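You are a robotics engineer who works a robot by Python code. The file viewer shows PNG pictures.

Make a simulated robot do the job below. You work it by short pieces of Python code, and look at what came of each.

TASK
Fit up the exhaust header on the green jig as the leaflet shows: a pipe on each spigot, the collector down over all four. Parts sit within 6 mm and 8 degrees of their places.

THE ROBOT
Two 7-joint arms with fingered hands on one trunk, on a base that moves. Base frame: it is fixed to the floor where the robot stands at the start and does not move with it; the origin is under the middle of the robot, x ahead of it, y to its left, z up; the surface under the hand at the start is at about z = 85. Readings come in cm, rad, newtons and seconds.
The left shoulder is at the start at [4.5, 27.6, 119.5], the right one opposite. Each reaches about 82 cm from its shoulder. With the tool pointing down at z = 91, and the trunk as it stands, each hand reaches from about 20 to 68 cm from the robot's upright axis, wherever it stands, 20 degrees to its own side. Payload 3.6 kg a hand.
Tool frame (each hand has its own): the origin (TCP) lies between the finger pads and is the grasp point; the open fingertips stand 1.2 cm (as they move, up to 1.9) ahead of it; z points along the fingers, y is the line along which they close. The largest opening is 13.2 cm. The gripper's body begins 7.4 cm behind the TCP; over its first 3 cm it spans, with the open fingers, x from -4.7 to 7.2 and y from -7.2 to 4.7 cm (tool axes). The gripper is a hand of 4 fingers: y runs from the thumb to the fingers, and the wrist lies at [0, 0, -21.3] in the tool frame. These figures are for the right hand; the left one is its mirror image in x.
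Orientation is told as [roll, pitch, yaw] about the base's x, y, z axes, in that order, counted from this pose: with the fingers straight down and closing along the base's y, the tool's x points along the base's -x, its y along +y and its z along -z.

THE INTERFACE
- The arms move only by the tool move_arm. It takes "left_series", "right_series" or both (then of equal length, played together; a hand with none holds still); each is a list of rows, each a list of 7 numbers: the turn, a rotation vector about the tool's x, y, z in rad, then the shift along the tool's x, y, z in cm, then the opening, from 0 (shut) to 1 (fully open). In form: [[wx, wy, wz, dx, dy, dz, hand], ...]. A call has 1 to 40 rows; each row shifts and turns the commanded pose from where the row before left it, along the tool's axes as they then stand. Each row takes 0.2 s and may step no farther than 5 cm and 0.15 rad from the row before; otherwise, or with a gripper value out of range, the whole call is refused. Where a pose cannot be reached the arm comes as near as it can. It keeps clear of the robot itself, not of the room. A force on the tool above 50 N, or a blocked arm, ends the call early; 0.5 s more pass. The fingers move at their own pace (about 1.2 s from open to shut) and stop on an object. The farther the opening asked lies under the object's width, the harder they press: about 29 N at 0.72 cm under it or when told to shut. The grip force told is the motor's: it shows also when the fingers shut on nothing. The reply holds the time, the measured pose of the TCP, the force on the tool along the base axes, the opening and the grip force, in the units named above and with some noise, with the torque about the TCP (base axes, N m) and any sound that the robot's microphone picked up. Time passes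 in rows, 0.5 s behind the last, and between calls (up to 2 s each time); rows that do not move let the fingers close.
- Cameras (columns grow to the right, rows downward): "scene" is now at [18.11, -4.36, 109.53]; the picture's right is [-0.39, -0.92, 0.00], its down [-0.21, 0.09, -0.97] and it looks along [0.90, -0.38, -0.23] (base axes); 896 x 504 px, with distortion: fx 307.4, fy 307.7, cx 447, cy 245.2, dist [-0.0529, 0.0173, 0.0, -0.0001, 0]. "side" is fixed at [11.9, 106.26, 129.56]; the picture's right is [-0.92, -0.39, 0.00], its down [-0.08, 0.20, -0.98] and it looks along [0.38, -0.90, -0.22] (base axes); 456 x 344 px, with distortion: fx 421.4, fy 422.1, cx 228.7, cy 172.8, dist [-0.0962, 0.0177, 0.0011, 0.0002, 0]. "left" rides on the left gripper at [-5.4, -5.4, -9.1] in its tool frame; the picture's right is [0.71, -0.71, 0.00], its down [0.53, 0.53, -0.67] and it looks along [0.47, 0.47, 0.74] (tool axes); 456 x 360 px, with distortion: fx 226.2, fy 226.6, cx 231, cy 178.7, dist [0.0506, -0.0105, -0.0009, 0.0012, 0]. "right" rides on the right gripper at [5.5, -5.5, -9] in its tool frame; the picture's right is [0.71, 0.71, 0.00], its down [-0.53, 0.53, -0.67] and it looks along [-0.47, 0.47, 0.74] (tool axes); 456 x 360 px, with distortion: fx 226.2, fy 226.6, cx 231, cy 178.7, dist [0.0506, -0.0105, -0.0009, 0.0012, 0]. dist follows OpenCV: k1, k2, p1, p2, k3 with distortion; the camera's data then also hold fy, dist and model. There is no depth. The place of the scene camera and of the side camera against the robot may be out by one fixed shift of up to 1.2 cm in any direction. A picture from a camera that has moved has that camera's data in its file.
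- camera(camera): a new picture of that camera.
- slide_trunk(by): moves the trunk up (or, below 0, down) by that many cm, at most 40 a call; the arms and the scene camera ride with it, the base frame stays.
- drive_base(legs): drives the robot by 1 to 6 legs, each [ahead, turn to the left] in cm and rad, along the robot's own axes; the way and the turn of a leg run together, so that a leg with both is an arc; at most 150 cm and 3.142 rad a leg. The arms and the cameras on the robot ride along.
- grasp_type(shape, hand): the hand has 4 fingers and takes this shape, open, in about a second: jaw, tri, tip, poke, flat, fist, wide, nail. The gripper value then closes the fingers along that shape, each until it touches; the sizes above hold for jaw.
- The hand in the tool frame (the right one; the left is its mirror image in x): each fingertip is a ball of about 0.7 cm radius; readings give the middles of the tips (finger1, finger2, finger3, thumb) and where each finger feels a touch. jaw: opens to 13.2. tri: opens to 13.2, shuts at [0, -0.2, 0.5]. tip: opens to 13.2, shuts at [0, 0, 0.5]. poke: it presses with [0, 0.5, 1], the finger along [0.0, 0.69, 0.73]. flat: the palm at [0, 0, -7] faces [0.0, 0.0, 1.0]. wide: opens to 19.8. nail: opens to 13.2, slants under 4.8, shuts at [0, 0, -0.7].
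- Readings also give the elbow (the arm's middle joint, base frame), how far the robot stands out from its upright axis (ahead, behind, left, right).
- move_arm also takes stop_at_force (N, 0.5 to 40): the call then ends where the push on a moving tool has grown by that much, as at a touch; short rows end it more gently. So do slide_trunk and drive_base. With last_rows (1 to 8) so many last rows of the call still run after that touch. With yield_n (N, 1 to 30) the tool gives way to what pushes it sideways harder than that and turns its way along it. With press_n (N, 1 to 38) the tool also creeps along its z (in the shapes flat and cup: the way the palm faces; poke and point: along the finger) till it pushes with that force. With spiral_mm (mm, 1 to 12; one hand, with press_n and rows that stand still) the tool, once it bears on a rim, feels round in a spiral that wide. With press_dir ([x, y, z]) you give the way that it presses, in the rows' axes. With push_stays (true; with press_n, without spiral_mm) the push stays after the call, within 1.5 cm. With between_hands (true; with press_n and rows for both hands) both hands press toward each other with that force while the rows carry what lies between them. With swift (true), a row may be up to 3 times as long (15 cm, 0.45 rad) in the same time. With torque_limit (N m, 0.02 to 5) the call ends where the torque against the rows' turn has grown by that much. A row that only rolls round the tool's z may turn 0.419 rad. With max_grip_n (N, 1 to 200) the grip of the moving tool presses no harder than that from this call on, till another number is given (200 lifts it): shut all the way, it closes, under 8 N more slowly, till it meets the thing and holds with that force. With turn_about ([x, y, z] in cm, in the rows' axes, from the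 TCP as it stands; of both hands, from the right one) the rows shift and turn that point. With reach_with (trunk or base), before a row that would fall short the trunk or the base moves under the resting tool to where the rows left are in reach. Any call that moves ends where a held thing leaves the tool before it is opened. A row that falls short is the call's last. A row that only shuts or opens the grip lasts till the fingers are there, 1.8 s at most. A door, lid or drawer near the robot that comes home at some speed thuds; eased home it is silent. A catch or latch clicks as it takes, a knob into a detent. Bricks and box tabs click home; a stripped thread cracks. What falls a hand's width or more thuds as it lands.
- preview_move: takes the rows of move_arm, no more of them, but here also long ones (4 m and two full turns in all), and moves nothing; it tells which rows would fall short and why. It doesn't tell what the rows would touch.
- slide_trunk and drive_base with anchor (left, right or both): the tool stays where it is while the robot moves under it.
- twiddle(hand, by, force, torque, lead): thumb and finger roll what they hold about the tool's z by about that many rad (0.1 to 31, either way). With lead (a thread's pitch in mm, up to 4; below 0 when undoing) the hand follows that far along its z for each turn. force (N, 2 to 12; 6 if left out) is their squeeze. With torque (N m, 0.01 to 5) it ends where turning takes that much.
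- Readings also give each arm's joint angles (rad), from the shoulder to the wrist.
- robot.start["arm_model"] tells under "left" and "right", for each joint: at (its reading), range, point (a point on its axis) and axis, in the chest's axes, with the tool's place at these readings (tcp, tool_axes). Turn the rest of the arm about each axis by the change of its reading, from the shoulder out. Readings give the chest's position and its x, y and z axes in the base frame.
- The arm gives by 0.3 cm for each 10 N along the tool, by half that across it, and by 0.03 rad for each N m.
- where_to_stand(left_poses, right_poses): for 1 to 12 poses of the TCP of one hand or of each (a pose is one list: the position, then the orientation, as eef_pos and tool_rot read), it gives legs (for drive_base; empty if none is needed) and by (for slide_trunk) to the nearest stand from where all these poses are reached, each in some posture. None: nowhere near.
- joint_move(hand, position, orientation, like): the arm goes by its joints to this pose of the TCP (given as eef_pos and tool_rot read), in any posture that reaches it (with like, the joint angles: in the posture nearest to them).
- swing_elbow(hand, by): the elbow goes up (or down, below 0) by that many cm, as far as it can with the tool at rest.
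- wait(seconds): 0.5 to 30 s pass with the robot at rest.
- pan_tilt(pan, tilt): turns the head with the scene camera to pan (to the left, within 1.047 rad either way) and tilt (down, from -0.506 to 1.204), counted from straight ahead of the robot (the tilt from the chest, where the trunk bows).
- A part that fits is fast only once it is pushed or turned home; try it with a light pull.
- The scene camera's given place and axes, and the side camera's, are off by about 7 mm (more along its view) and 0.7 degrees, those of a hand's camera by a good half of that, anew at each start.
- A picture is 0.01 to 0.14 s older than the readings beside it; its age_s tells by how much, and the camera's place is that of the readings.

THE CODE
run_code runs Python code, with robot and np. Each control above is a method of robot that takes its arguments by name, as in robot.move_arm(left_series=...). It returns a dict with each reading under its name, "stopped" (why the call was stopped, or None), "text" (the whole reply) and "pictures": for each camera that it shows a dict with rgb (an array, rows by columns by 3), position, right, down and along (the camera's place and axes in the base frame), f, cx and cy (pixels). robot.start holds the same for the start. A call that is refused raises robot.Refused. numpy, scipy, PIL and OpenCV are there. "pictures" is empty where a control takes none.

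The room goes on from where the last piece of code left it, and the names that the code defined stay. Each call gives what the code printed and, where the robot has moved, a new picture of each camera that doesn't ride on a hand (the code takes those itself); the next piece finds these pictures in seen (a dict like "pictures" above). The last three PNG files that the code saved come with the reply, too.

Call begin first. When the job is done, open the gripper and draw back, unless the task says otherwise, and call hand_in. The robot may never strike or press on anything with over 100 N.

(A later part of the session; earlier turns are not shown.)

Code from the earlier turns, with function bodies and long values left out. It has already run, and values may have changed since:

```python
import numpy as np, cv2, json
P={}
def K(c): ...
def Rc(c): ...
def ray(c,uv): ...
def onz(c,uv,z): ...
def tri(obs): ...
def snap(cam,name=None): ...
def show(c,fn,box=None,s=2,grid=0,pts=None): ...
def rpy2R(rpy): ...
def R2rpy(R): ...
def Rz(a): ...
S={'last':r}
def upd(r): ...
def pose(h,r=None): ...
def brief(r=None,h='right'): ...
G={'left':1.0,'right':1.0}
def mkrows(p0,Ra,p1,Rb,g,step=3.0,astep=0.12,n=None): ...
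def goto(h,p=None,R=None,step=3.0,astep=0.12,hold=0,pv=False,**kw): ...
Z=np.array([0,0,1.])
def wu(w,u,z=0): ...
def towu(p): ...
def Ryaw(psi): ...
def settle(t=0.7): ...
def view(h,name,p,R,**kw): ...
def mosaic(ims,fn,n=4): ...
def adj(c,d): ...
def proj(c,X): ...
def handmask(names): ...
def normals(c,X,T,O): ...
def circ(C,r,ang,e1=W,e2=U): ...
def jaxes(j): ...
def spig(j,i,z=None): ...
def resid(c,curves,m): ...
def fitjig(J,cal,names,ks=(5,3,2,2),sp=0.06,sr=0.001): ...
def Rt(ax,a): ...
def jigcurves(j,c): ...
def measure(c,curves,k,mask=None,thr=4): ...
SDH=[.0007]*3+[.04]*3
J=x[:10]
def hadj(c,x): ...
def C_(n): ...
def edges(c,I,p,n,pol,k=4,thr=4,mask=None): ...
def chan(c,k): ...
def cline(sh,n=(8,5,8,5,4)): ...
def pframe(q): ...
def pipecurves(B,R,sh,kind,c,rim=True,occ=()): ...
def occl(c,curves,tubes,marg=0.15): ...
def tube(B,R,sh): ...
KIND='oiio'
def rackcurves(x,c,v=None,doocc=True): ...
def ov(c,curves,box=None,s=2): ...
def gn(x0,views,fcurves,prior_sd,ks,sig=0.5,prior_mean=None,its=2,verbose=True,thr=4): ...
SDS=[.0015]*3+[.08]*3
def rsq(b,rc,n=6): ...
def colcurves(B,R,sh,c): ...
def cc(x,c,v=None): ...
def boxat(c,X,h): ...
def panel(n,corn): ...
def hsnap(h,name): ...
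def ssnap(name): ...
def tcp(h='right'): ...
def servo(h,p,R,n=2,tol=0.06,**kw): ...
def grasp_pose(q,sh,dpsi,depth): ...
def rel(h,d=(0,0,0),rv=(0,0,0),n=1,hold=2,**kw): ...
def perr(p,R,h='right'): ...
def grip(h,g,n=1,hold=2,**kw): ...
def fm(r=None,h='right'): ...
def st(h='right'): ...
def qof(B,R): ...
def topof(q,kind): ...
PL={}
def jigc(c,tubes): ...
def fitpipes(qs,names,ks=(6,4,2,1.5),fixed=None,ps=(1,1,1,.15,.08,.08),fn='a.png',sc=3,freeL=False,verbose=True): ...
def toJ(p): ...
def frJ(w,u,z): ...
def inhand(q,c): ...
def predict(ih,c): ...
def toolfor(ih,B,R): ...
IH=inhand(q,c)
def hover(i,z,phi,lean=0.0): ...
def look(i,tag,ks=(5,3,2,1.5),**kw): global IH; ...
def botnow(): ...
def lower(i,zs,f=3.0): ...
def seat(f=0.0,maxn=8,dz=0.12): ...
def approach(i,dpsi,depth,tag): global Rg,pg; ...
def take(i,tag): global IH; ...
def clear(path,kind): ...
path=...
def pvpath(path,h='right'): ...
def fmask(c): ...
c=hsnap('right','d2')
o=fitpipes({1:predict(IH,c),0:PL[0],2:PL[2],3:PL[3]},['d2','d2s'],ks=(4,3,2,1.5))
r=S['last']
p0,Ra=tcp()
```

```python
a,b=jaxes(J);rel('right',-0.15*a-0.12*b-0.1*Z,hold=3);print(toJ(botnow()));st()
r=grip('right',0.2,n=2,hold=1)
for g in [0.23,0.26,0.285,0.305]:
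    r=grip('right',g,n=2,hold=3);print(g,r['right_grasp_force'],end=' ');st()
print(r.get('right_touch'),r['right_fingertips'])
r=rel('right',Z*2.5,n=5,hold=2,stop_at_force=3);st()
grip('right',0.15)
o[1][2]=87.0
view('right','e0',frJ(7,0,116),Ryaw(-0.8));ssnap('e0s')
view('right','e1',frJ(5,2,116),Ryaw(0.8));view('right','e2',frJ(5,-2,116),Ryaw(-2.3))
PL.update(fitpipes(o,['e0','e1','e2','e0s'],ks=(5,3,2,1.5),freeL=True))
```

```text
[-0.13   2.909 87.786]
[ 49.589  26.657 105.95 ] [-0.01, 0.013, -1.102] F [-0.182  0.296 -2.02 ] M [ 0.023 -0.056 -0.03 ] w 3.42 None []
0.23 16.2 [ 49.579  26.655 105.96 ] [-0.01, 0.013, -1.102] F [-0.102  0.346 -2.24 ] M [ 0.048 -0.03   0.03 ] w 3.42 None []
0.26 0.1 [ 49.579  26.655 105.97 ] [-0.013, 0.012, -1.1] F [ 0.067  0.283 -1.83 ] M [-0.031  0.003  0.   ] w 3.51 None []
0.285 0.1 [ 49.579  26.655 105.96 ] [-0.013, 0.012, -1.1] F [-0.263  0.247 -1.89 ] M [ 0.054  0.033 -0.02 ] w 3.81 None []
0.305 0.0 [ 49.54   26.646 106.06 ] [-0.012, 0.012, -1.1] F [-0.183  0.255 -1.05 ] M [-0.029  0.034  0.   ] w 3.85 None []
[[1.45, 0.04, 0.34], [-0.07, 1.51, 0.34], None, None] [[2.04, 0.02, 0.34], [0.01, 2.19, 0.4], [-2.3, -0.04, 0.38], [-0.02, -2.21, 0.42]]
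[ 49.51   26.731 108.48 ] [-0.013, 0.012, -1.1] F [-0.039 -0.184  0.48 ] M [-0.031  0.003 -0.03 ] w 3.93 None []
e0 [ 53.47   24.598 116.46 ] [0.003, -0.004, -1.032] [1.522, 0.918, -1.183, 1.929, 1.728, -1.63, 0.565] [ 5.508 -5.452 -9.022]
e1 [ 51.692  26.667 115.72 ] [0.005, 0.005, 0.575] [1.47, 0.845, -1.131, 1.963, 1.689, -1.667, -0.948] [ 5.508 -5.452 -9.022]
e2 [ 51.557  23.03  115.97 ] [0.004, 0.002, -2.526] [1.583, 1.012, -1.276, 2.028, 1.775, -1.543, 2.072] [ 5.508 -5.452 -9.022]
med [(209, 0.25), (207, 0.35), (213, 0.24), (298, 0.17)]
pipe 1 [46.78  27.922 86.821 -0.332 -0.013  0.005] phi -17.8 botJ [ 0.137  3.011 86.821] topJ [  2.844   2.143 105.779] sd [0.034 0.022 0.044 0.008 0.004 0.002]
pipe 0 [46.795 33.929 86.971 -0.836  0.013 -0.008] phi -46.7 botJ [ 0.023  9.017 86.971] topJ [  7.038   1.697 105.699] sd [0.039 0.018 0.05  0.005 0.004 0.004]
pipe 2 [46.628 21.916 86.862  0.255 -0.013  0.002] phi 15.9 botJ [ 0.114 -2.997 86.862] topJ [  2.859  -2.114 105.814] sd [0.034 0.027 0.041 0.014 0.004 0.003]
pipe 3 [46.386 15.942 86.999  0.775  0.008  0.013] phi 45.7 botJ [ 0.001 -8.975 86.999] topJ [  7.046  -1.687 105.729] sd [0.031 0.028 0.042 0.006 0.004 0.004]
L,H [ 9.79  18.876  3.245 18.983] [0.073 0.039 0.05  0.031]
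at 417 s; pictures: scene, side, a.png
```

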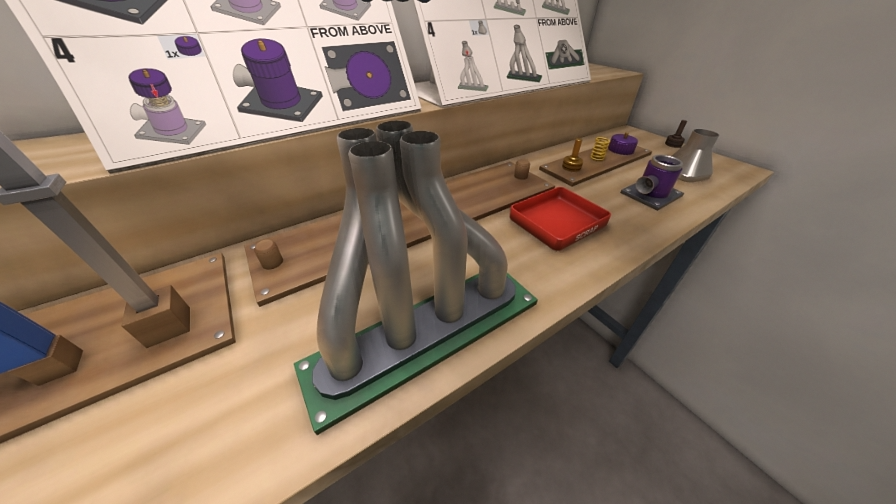

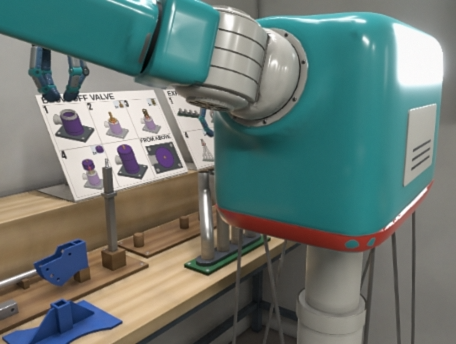

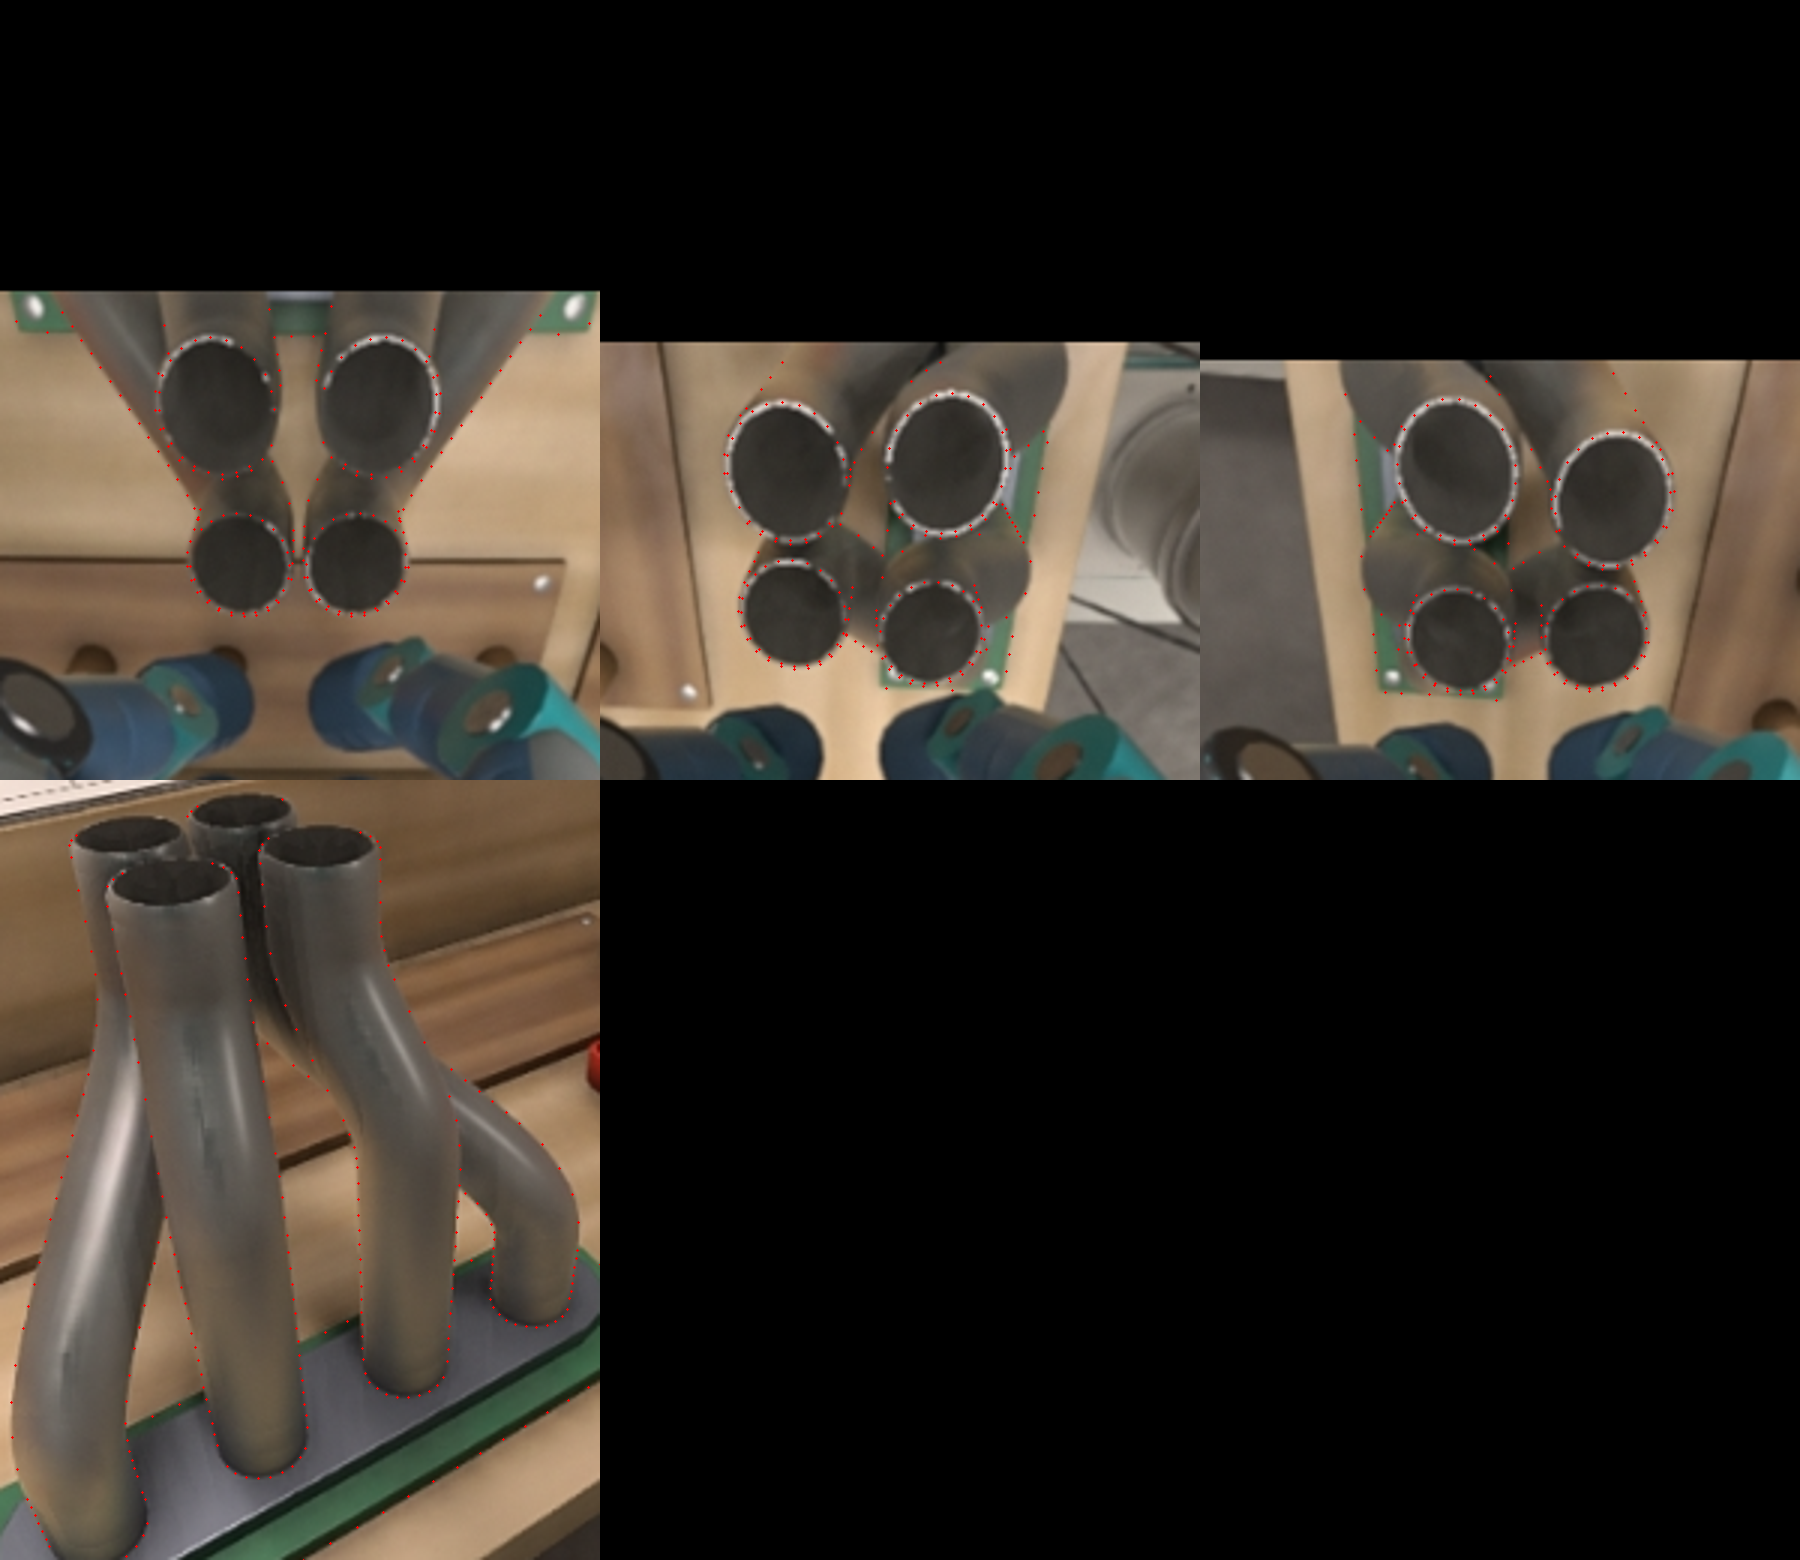

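```python
A36=np.arange(36)*np.pi/18
def fitrims(T0,names,ks=(3,2,1.5),fn='a.png'):
    def cur(x,c,v):
        out=[]
        for i in range(4):
            X,T,O=circ(frJ(*x[3*i:3*i+3]),x[12],A36);out.append([X,T,O,'g',2,np.ones(36,bool)])
        return out
    views=[dict(c=C_(n),mask=fmask(P[n]),sd=SDH) for n in names]
    x,D,cs,sd=gn(np.r_[np.array(T0).ravel(),1.52],views,cur,[1,1,.3]*4+[.1],ks,thr=8,sig=0.4)
    if fn: mosaic([show(c,None,(150,0,310,140),4,pts=np.vstack([proj(c,q[0]) for q in cur(x,c,v)])[v['m'][2]]) for c,v in zip(cs,views)],fn,3)
    print(x[:12].reshape(4,3),x[12],sd[:3]);return x[:12].reshape(4,3)
TOP=fitrims([toJ(topof(PL[i],KIND[i])) for i in range(4)],['e0','e1','e2'])
o2=fitpipes(PL,['e0','e1','e2','e0s'],ks=(2,1.5),fn=None)
```

```text
med [(98, 0.13), (132, 0.16), (137, 0.15)]
[[  6.953   1.754 105.832]
 [  2.964   2.089 105.89 ]
 [  2.974  -2.088 105.89 ]
 [  6.968  -1.751 105.802]] 1.4772004597176964 [0.03  0.026 0.081]
med [(206, 0.33), (202, 0.34), (209, 0.27), (296, 0.18)]
pipe 0 [46.825 33.923 86.923 -0.837  0.01  -0.005] phi -46.7 botJ [ 0.054  9.011 86.923] topJ [  6.998   1.748 105.699] sd [0.034 0.017 0.037 0.005 0.002 0.002]
pipe 3 [46.401 15.929 86.96   0.779  0.007  0.009] phi 45.9 botJ [ 0.017 -8.988 86.96 ] topJ [  7.008  -1.734 105.723] sd [0.028 0.023 0.03  0.006 0.003 0.003]
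pipe 2 [46.564 21.941 86.919  0.28  -0.001 -0.001] phi 17.3 botJ [ 0.05  -2.974 86.919] topJ [  2.99   -2.073 105.842] sd [0.025 0.025 0.027 0.012 0.002 0.003]
pipe 1 [46.726 27.946 86.9   -0.332 -0.004  0.001] phi -17.8 botJ [ 0.083  3.034 86.9  ] topJ [  2.969   2.097 105.829] sd [0.027 0.021 0.027 0.008 0.002 0.002]
at 417 s; pictures: a.png
```

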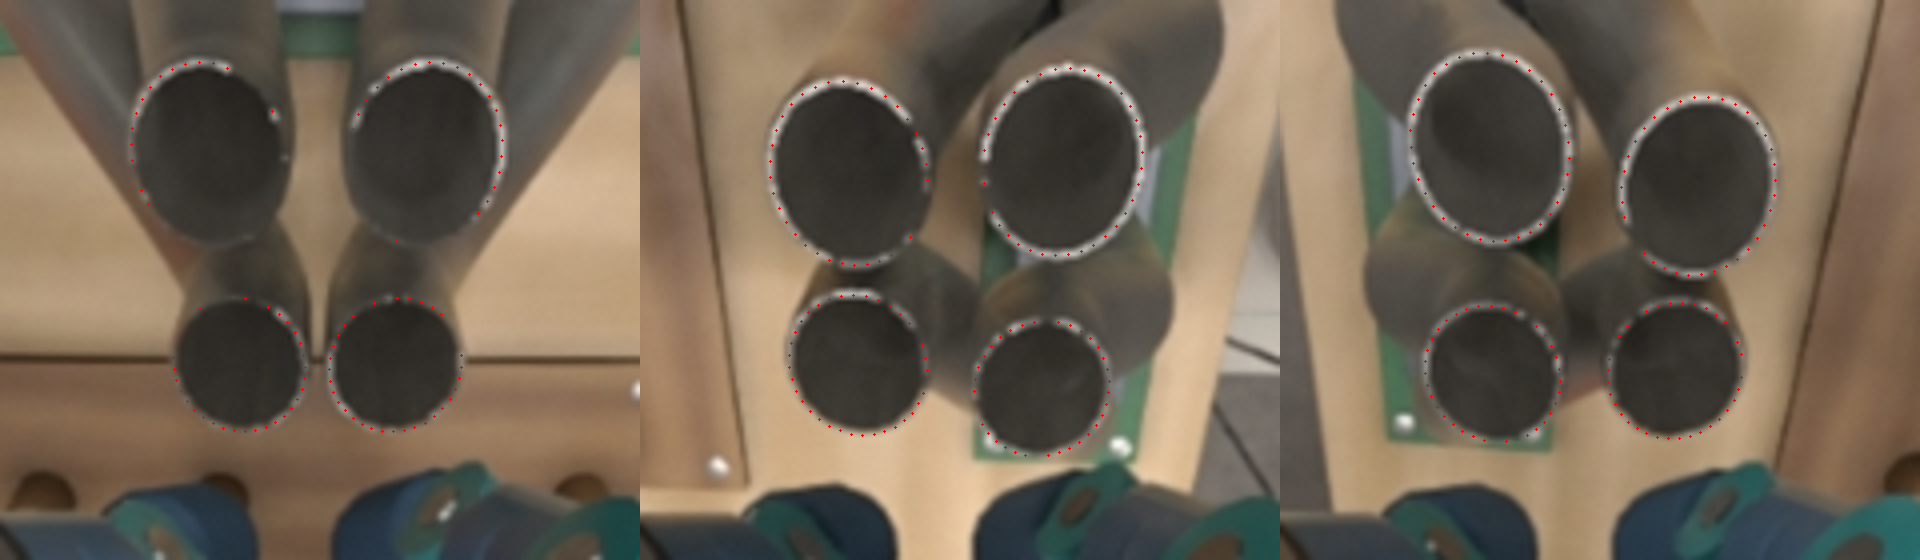

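```python
PL.update(o2)
goto('right',frJ(3,2.1,114),Ryaw(J[2]-np.pi/4))
r=upd(robot.grasp_type(shape='tip',hand='right'));G['right']=1.0
r=grip('right',0.38,n=2,hold=3);print(r['right_fingertips'])
Rp=Ryaw(J[2]-np.pi/4+0.04);pp=frJ(TOP[1][0],TOP[1][1],105.87-0.6)
goto('right',pp+Z*3,Rp,hold=2);servo('right',pp+Z*3,Rp,1)
hsnap('right','f0');ssnap('f0s')
mosaic([show(P['f0'],None),show(P['f0s'],None,(240,0,544,240),3)],'a.png',2)
```

```text
[[9.21, -0.01, -0.61], [0.02, 3.08, 0.49], [-9.6, 0.01, -1.0], [0.0, -3.21, 0.46]]
err [ 0.024 -0.064  0.022] [ 0.001 -0.001 -0.003]
at 425 s; pictures: scene, side, a.png
```

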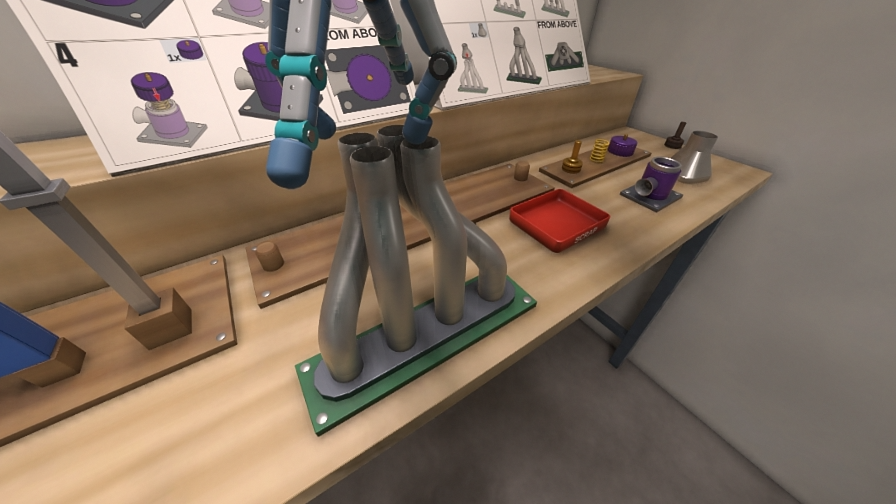

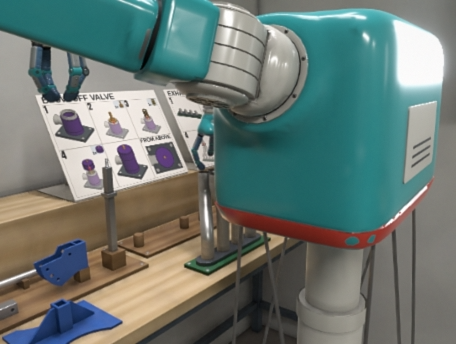

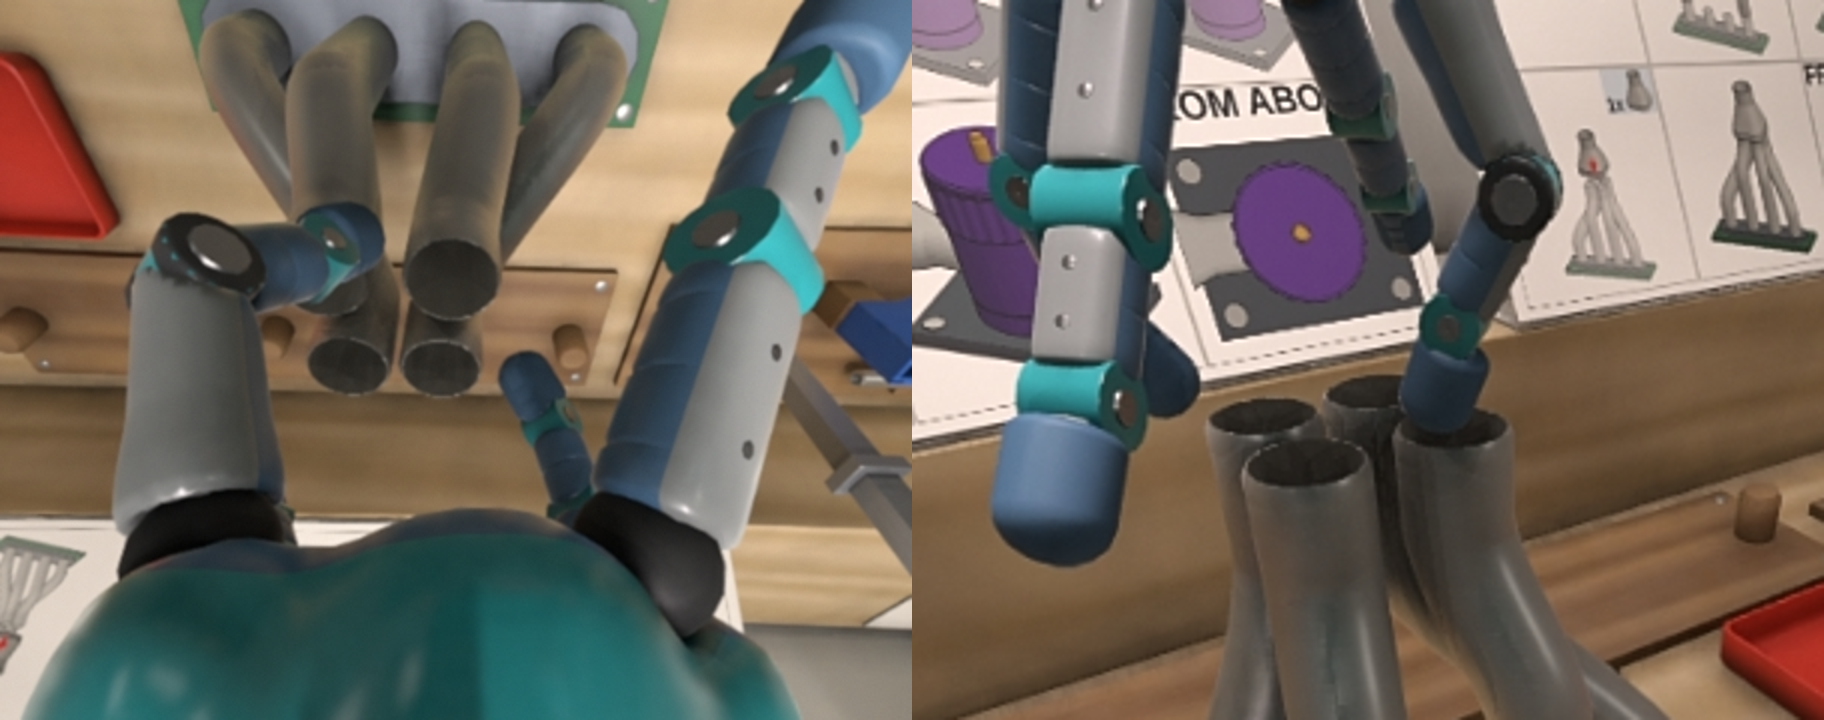

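```python
def allfit(tag,**kw):
    hsnap('right',tag);ssnap(tag+'s');o=fitpipes(PL,[tag,tag+'s'],ks=(4,2,1.5),verbose=False,**kw)
    for i in range(4): print(i,'phi',np.round(np.degrees(o[i][3]-J[2]),1),'tilt',o[i][4:],'bot',toJ(pframe(o[i])[0]),'top',toJ(topof(o[i],KIND[i])))
    return o
p0,_=tcp();r=rel('right',pp-p0,n=6,stop_at_force=3);st();perr(pp,Rp)
if not r['stopped']:
    grip('right',0.28,n=2,hold=2);r=grip('right',0.15,n=4,hold=4,max_grip_n=8);st();print(r['right_fingertips'],r.get('right_touch'),r['right_grasp_force'])
    o=allfit('f1')
```

```text
[ 49.471  26.763 105.31 ] [0.001, 0.0, -1.0] F [-0.104 -0.127 -0.34 ] M [-0.005  0.019  0.   ] w 4.93 None []
[-0.101 -0.186  0.072] [ 0.719 -0.695 -3.085] [21.61, 36.32, 129.5]
[ 49.483  26.756 105.31 ] [0.001, 0.0, -1.0] F [0.35  0.041 0.   ] M [-0.044  0.01   0.   ] w 3.39 None []
[[7.5, 0.02, 0.33], [0.02, 2.07, 0.4], [-7.48, -0.05, 0.43], [0.06, -2.0, 0.46]] [None, [0.05, 1.53, 0.41], None, [0.02, -1.56, 0.44]] 8.1
0 phi -45.9 tilt [ 0.017 -0.012] bot [-0.01   9.02  87.008] top [  7.171   1.725 105.683]
1 phi -17.8 tilt [-0.    -0.004] bot [-0.018  3.054 87.073] top [  2.934   2.024 105.987]
2 phi 17.8 tilt [-0.002 -0.001] bot [ 0.05  -2.978 86.999] top [  2.971  -2.045 105.922]
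3 phi 45.4 tilt [-0.005  0.024] bot [ 0.045 -9.013 87.   ] top [  6.872  -1.559 105.744]
at 431 s; pictures: scene, side, a.png
```

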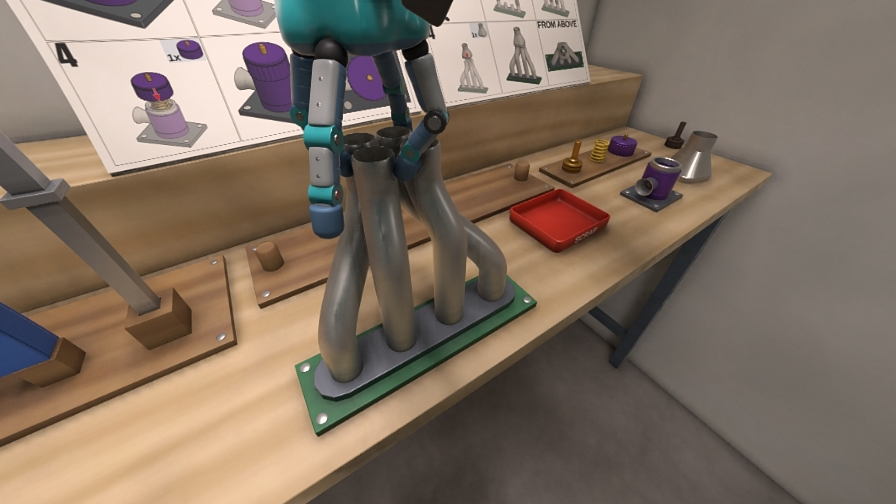

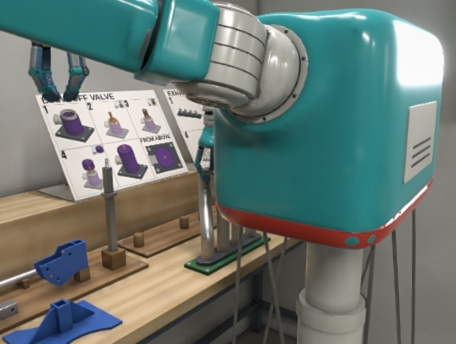

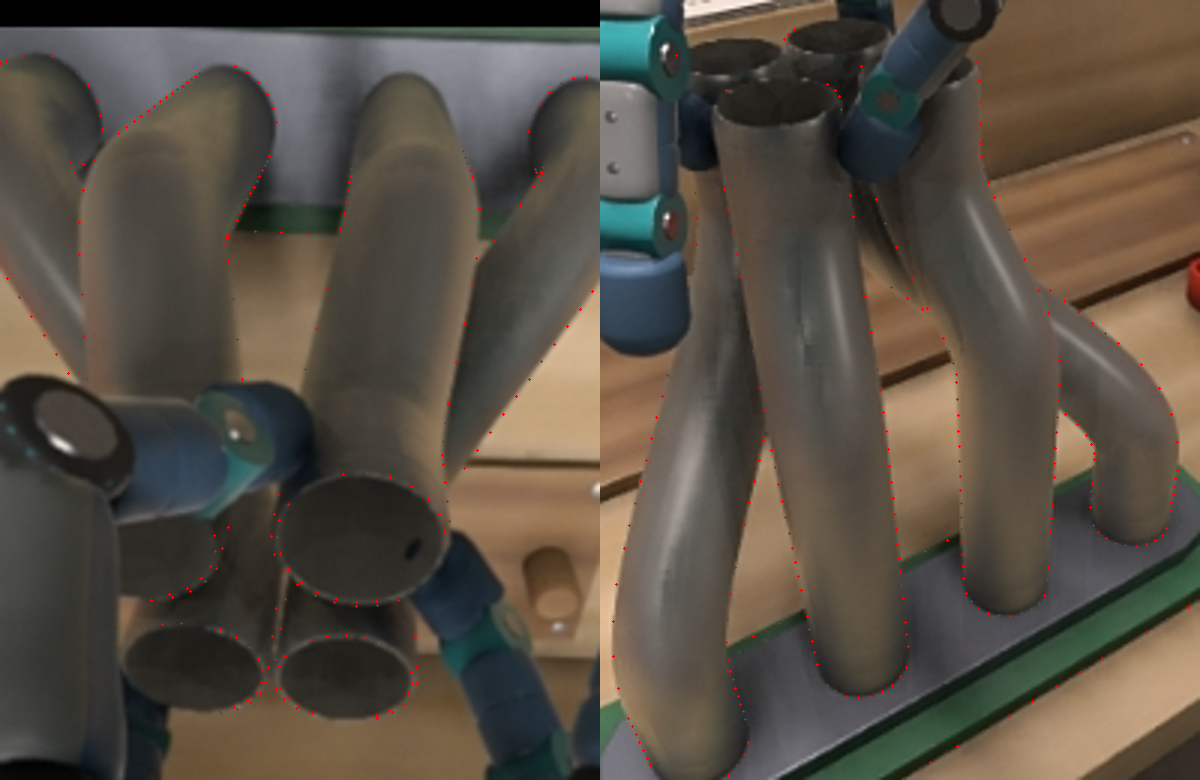

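```python
def turn_about(i,ang):
    p0,Ra=pose('right');c=spig(J,i,p0[2]);p1=c+Rz(ang)@(p0-c)
    return upd(robot.move_arm(right_series=mkrows(p0,Ra,p1,Rz(ang)@Ra,G['right'],n=5)+[[0]*6+[G['right']]]*4,stop_at_force=3))
r=turn_about(1,-0.09);st();print(r['right_fingertips'],r.get('right_touch'))
o=allfit('f2',fn='b.png')
r=grip('right',0.36,n=6,hold=3);st();print(r['right_fingertips'],r.get('right_touch'))
r=rel('right',Z*3,n=6,hold=1,stop_at_force=3);st()
view('right','f3',frJ(6,0,114),Ryaw(-0.8));ssnap('f3s')
view('right','f4',frJ(5,1.5,114),Ryaw(0.8))
TOP=fitrims(TOP,['f3','f4'],ks=(5,3,2,1.5))
```

```text
[ 49.57  26.56 105.45] [-0.001, -0.005, -1.091] F [-0.324  0.201  0.05 ] M [0.015 0.024 0.01 ] w 3.38 None []
[[7.5, 0.02, 0.33], [0.02, 2.07, 0.4], [-7.48, -0.05, 0.43], [0.06, -2.0, 0.46]] [None, [0.09, 1.59, 0.37], None, [-0.01, -1.64, 0.38]]
0 phi -46.5 tilt [ 0.02  -0.008] bot [-0.015  9.01  87.019] top [  7.15    1.721 105.703]
1 phi -18.4 tilt [-0.004 -0.004] bot [ 0.051  3.019 87.083] top [  2.918   1.968 106.009]
2 phi 17.4 tilt [-0.  0.] bot [ 0.037 -2.978 87.011] top [  2.99   -2.041 105.93 ]
3 phi 45.4 tilt [-0.004  0.025] bot [ 0.024 -9.004 87.04 ] top [  6.868  -1.518 105.766]
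[ 49.467  26.649 105.43 ] [-0.001, -0.005, -1.091] F [ 0.017  0.189 -0.39 ] M [ 0.012 -0.007  0.02 ] w 4.7 None []
[[9.49, 0.02, -0.81], [-0.03, 3.01, 0.5], [-9.35, 0.09, -0.76], [0.04, -2.98, 0.56]] None
[ 49.347  26.59  108.33 ] [-0.001, -0.005, -1.091] F [-0.36   0.224  0.3  ] M [0.017 0.014 0.02 ] w 4.69 None []
f3 [ 52.476  24.632 114.09 ] [0.007, 0.006, -1.028] [1.499, 0.929, -1.227, 1.976, 1.702, -1.569, 0.586] [ 5.508 -5.452 -9.022]
f4 [ 51.811  26.335 113.77 ] [0.0, 0.004, 0.571] [1.456, 0.855, -1.169, 1.976, 1.662, -1.628, -0.955] [ 5.508 -5.452 -9.022]
med [(97, 0.16), (128, 0.22)]
[[  6.909   1.739 105.935]
 [  2.867   1.807 106.002]
 [  2.978  -2.079 106.007]
 [  6.725  -1.496 105.863]] 1.4751891619892241 [0.042 0.04  0.096]
at 443 s; pictures: scene, side, b.png, a.png
```

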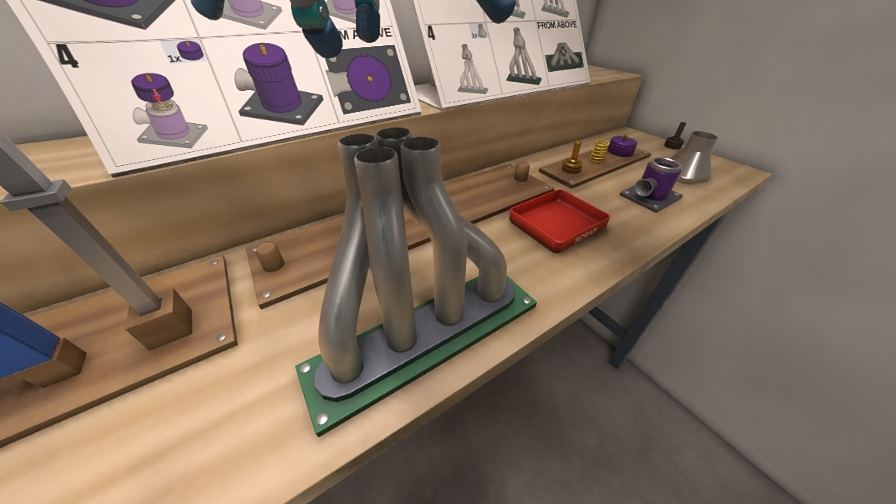

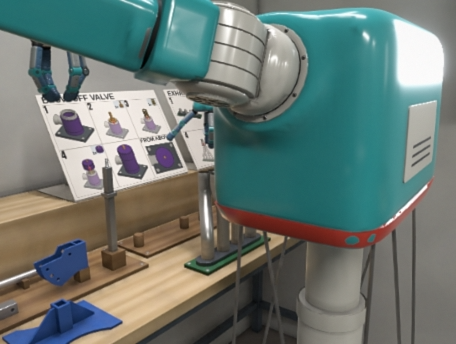

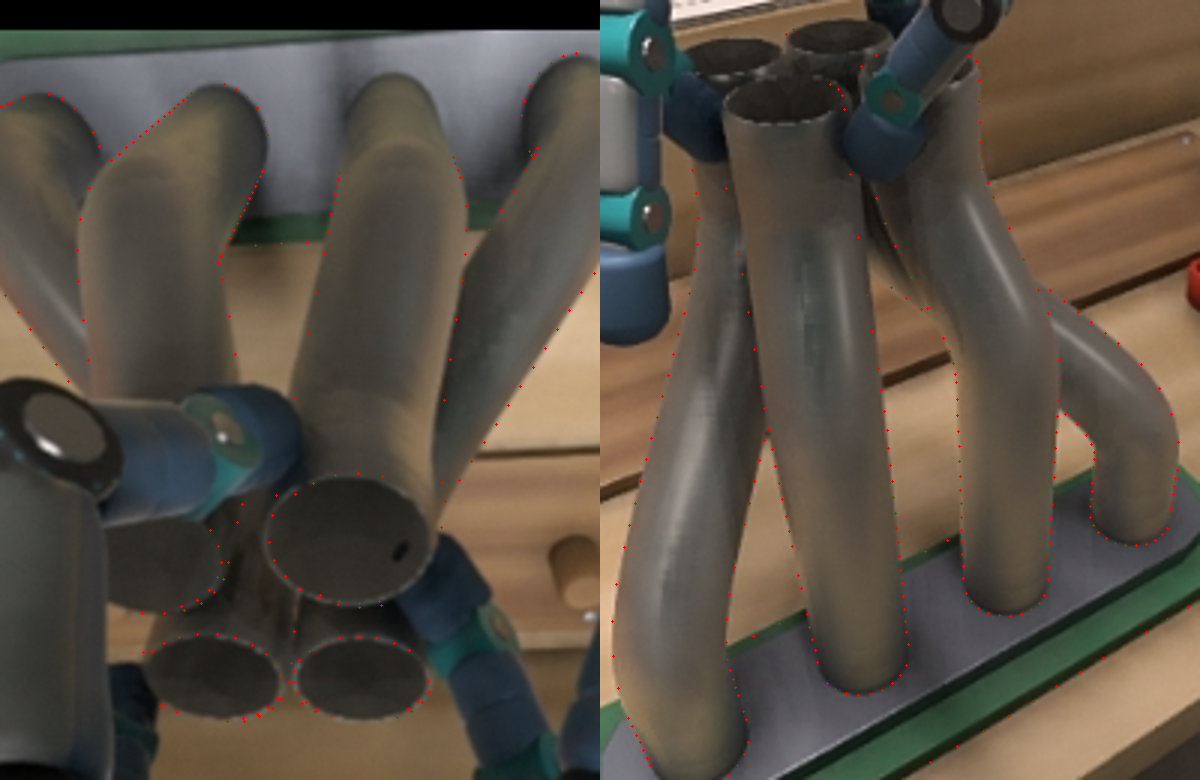

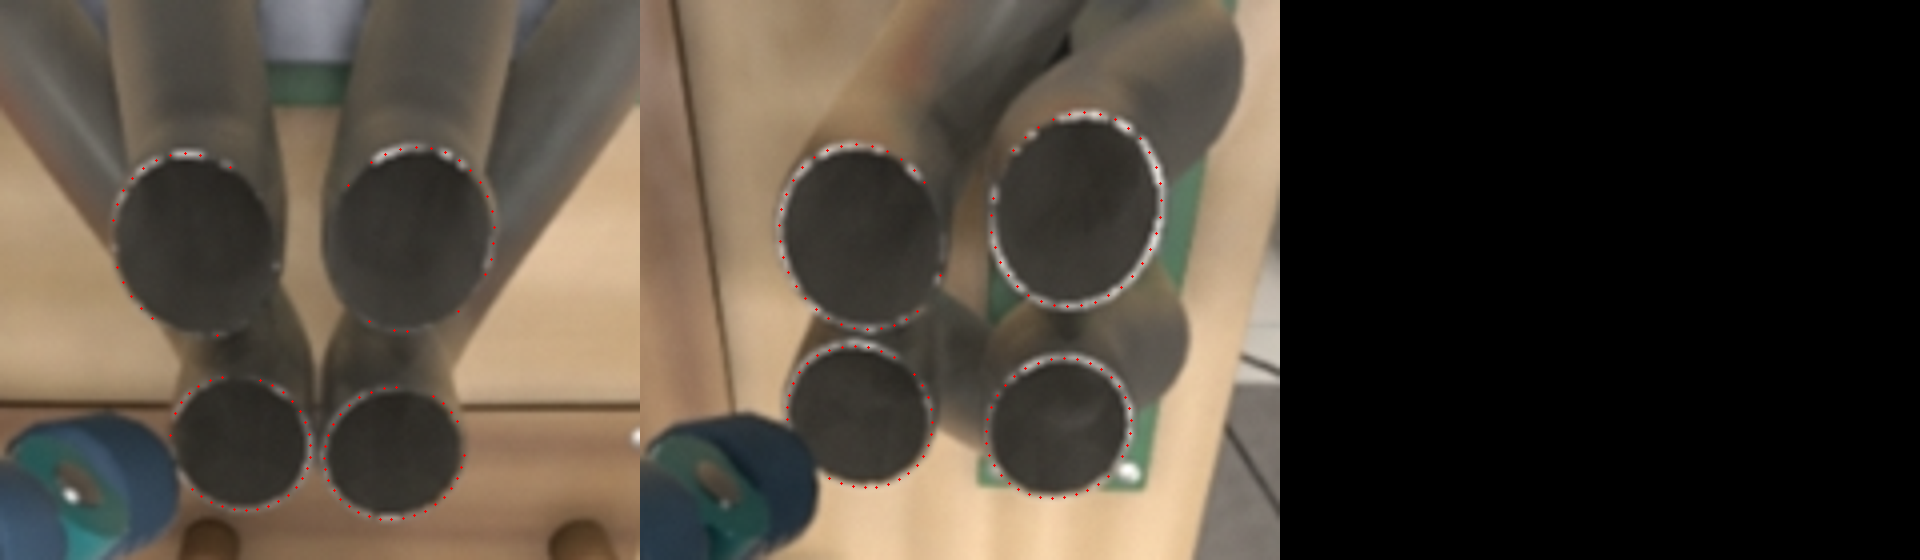

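```python
goto('right',frJ(6.7,-8.8,113),Ryaw(J[2]))
r=upd(robot.grasp_type(shape='jaw',hand='right'));G['right']=1.0
r=grip('right',1.0,hold=3,max_grip_n=200);print(r['right_fingertips'])
f2=np.array([0,7.28,0.53]);Rp=Ryaw(J[2]);dirp=np.array([0.707,-0.707,0])
def tip2(): p0,Ra=tcp();return toJ(p0+Ra@f2)
tg=np.r_[TOP[3][:2]+0.25*dirp[:2],105.85-0.3]
ph=frJ(*tg)-Rp@f2
goto('right',ph+Z*2,Rp,hold=2);servo('right',ph+Z*2,Rp,1);print(tip2())
hsnap('right','n0');ssnap('n0s')
rp=lambda n:np.vstack([proj(C_(n),circ(frJ(*t),1.48,A36)[0]) for t in TOP])
mosaic([show(P['n0'],None,(150,100,400,300),4,pts=rp('n0')),show(P['n0s'],None,(320,60,445,160+0),8,pts=rp('n0s'))],'a.png',2)
```

```text
[[7.37, -0.04, 0.5], [-0.04, 7.2, 0.5], [-7.27, 0.0, 0.45], [-0.02, -7.36, 0.5]]
err [-0.013 -0.029 -0.071] [-0.005  0.004 -0.   ]
[  6.891  -1.705 107.443]
at 448 s; pictures: scene, side, a.png
```

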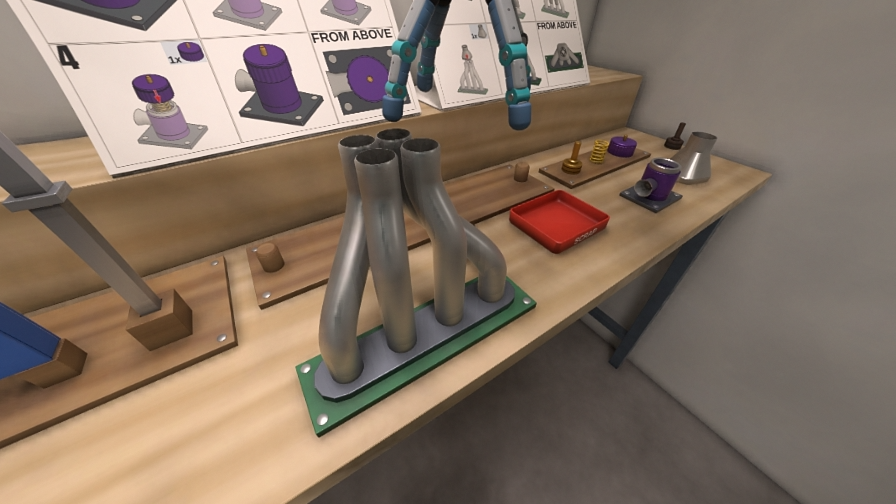

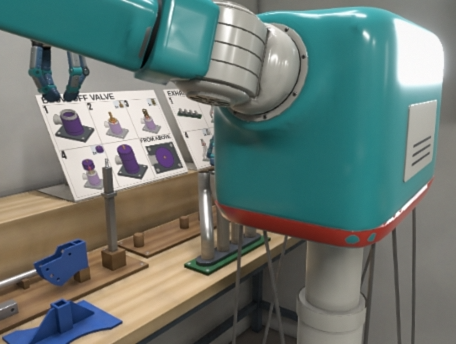

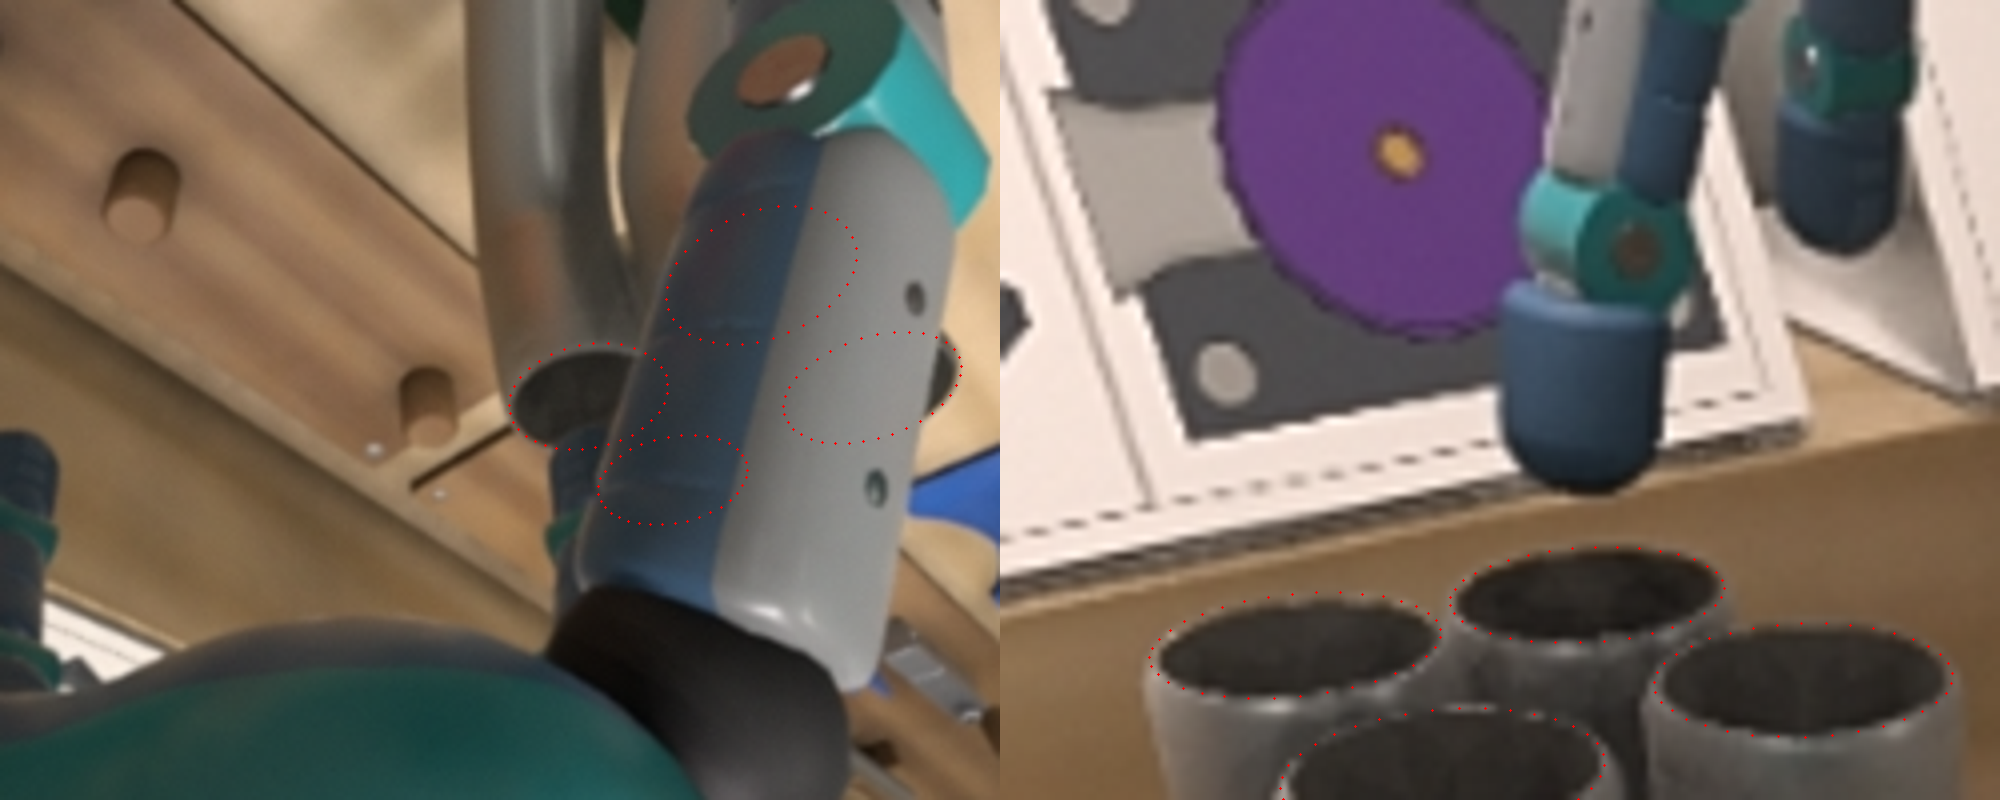

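```python
def rimshift(tag):
    ssnap(tag);c=C_(tag);m=fmask(P[tag])
    def cur(x,c,v):
        out=[]
        for i in range(4):
            t=TOP[i]+(dirp*x[0] if i==3 else 0);X,T,O=circ(frJ(*t),1.4,A36);out.append([X,T,O,'g',1,np.ones(36,bool)])
        return out
    x,D,cs,sd=gn([SS[0]],[dict(c=c,mask=m,sd=SDS)],cur,[1],(2,1.5,1.5),thr=5,verbose=False);SS[0]=x[0];return round(x[0],3),round(sd[0],3)
SS=[0.0];print(rimshift('n1'))
p0,_=tcp();r=rel('right',ph-p0,n=5,hold=3,stop_at_force=2.5);print(tip2(),rimshift('n1'),r['stopped'],r.get('right_touch'));s0=SS[0]
a,b=jaxes(J);dW=0.707*(a-b)
for k in range(8):
    r=rel('right',dW*0.1,hold=3);t=tip2();print(t,round((t[:2]-TOP[3][:2])@dirp[:2],2),rimshift('n2'),fm(),r.get('right_touch'))
    if SS[0]-s0>0.22 or (t[:2]-TOP[3][:2])@dirp[:2]>0.95: break
hsnap('right','n3')
mosaic([show(P['n3'],None,(150,100,400,300),4,pts=rp('n3')),show(P['n2'],None,(320,80,445,180),8,pts=rp('n2'))],'a.png',2)
```

```text
(np.float64(0.042), np.float64(0.029))
[  6.873  -1.593 106.321] (np.float64(-0.23), np.float64(0.03)) stopped in row 5 (right hand): the force on the tool changed by as much as was asked; the commanded pose now lies on the row's line, as far along as the tool got [None, [0.0, 7.35, 0.9], None, None]
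[  6.905  -1.715 106.316] 0.28 (np.float64(-0.155), np.float64(0.031)) [0.223 0.145 2.38 ] [None, [-0.02, 7.27, 0.97], None, None]
[  6.925  -1.808 106.366] 0.36 (np.float64(-0.088), np.float64(0.03)) [0.238 0.693 2.29 ] [None, [0.02, 7.27, 0.97], None, None]
[  6.926  -2.019 106.266] 0.51 (np.float64(0.086), np.float64(0.031)) [0.15  1.247 2.69 ] [None, [0.02, 7.26, 0.99], None, None]
at 453 s; pictures: scene, side, a.png
```

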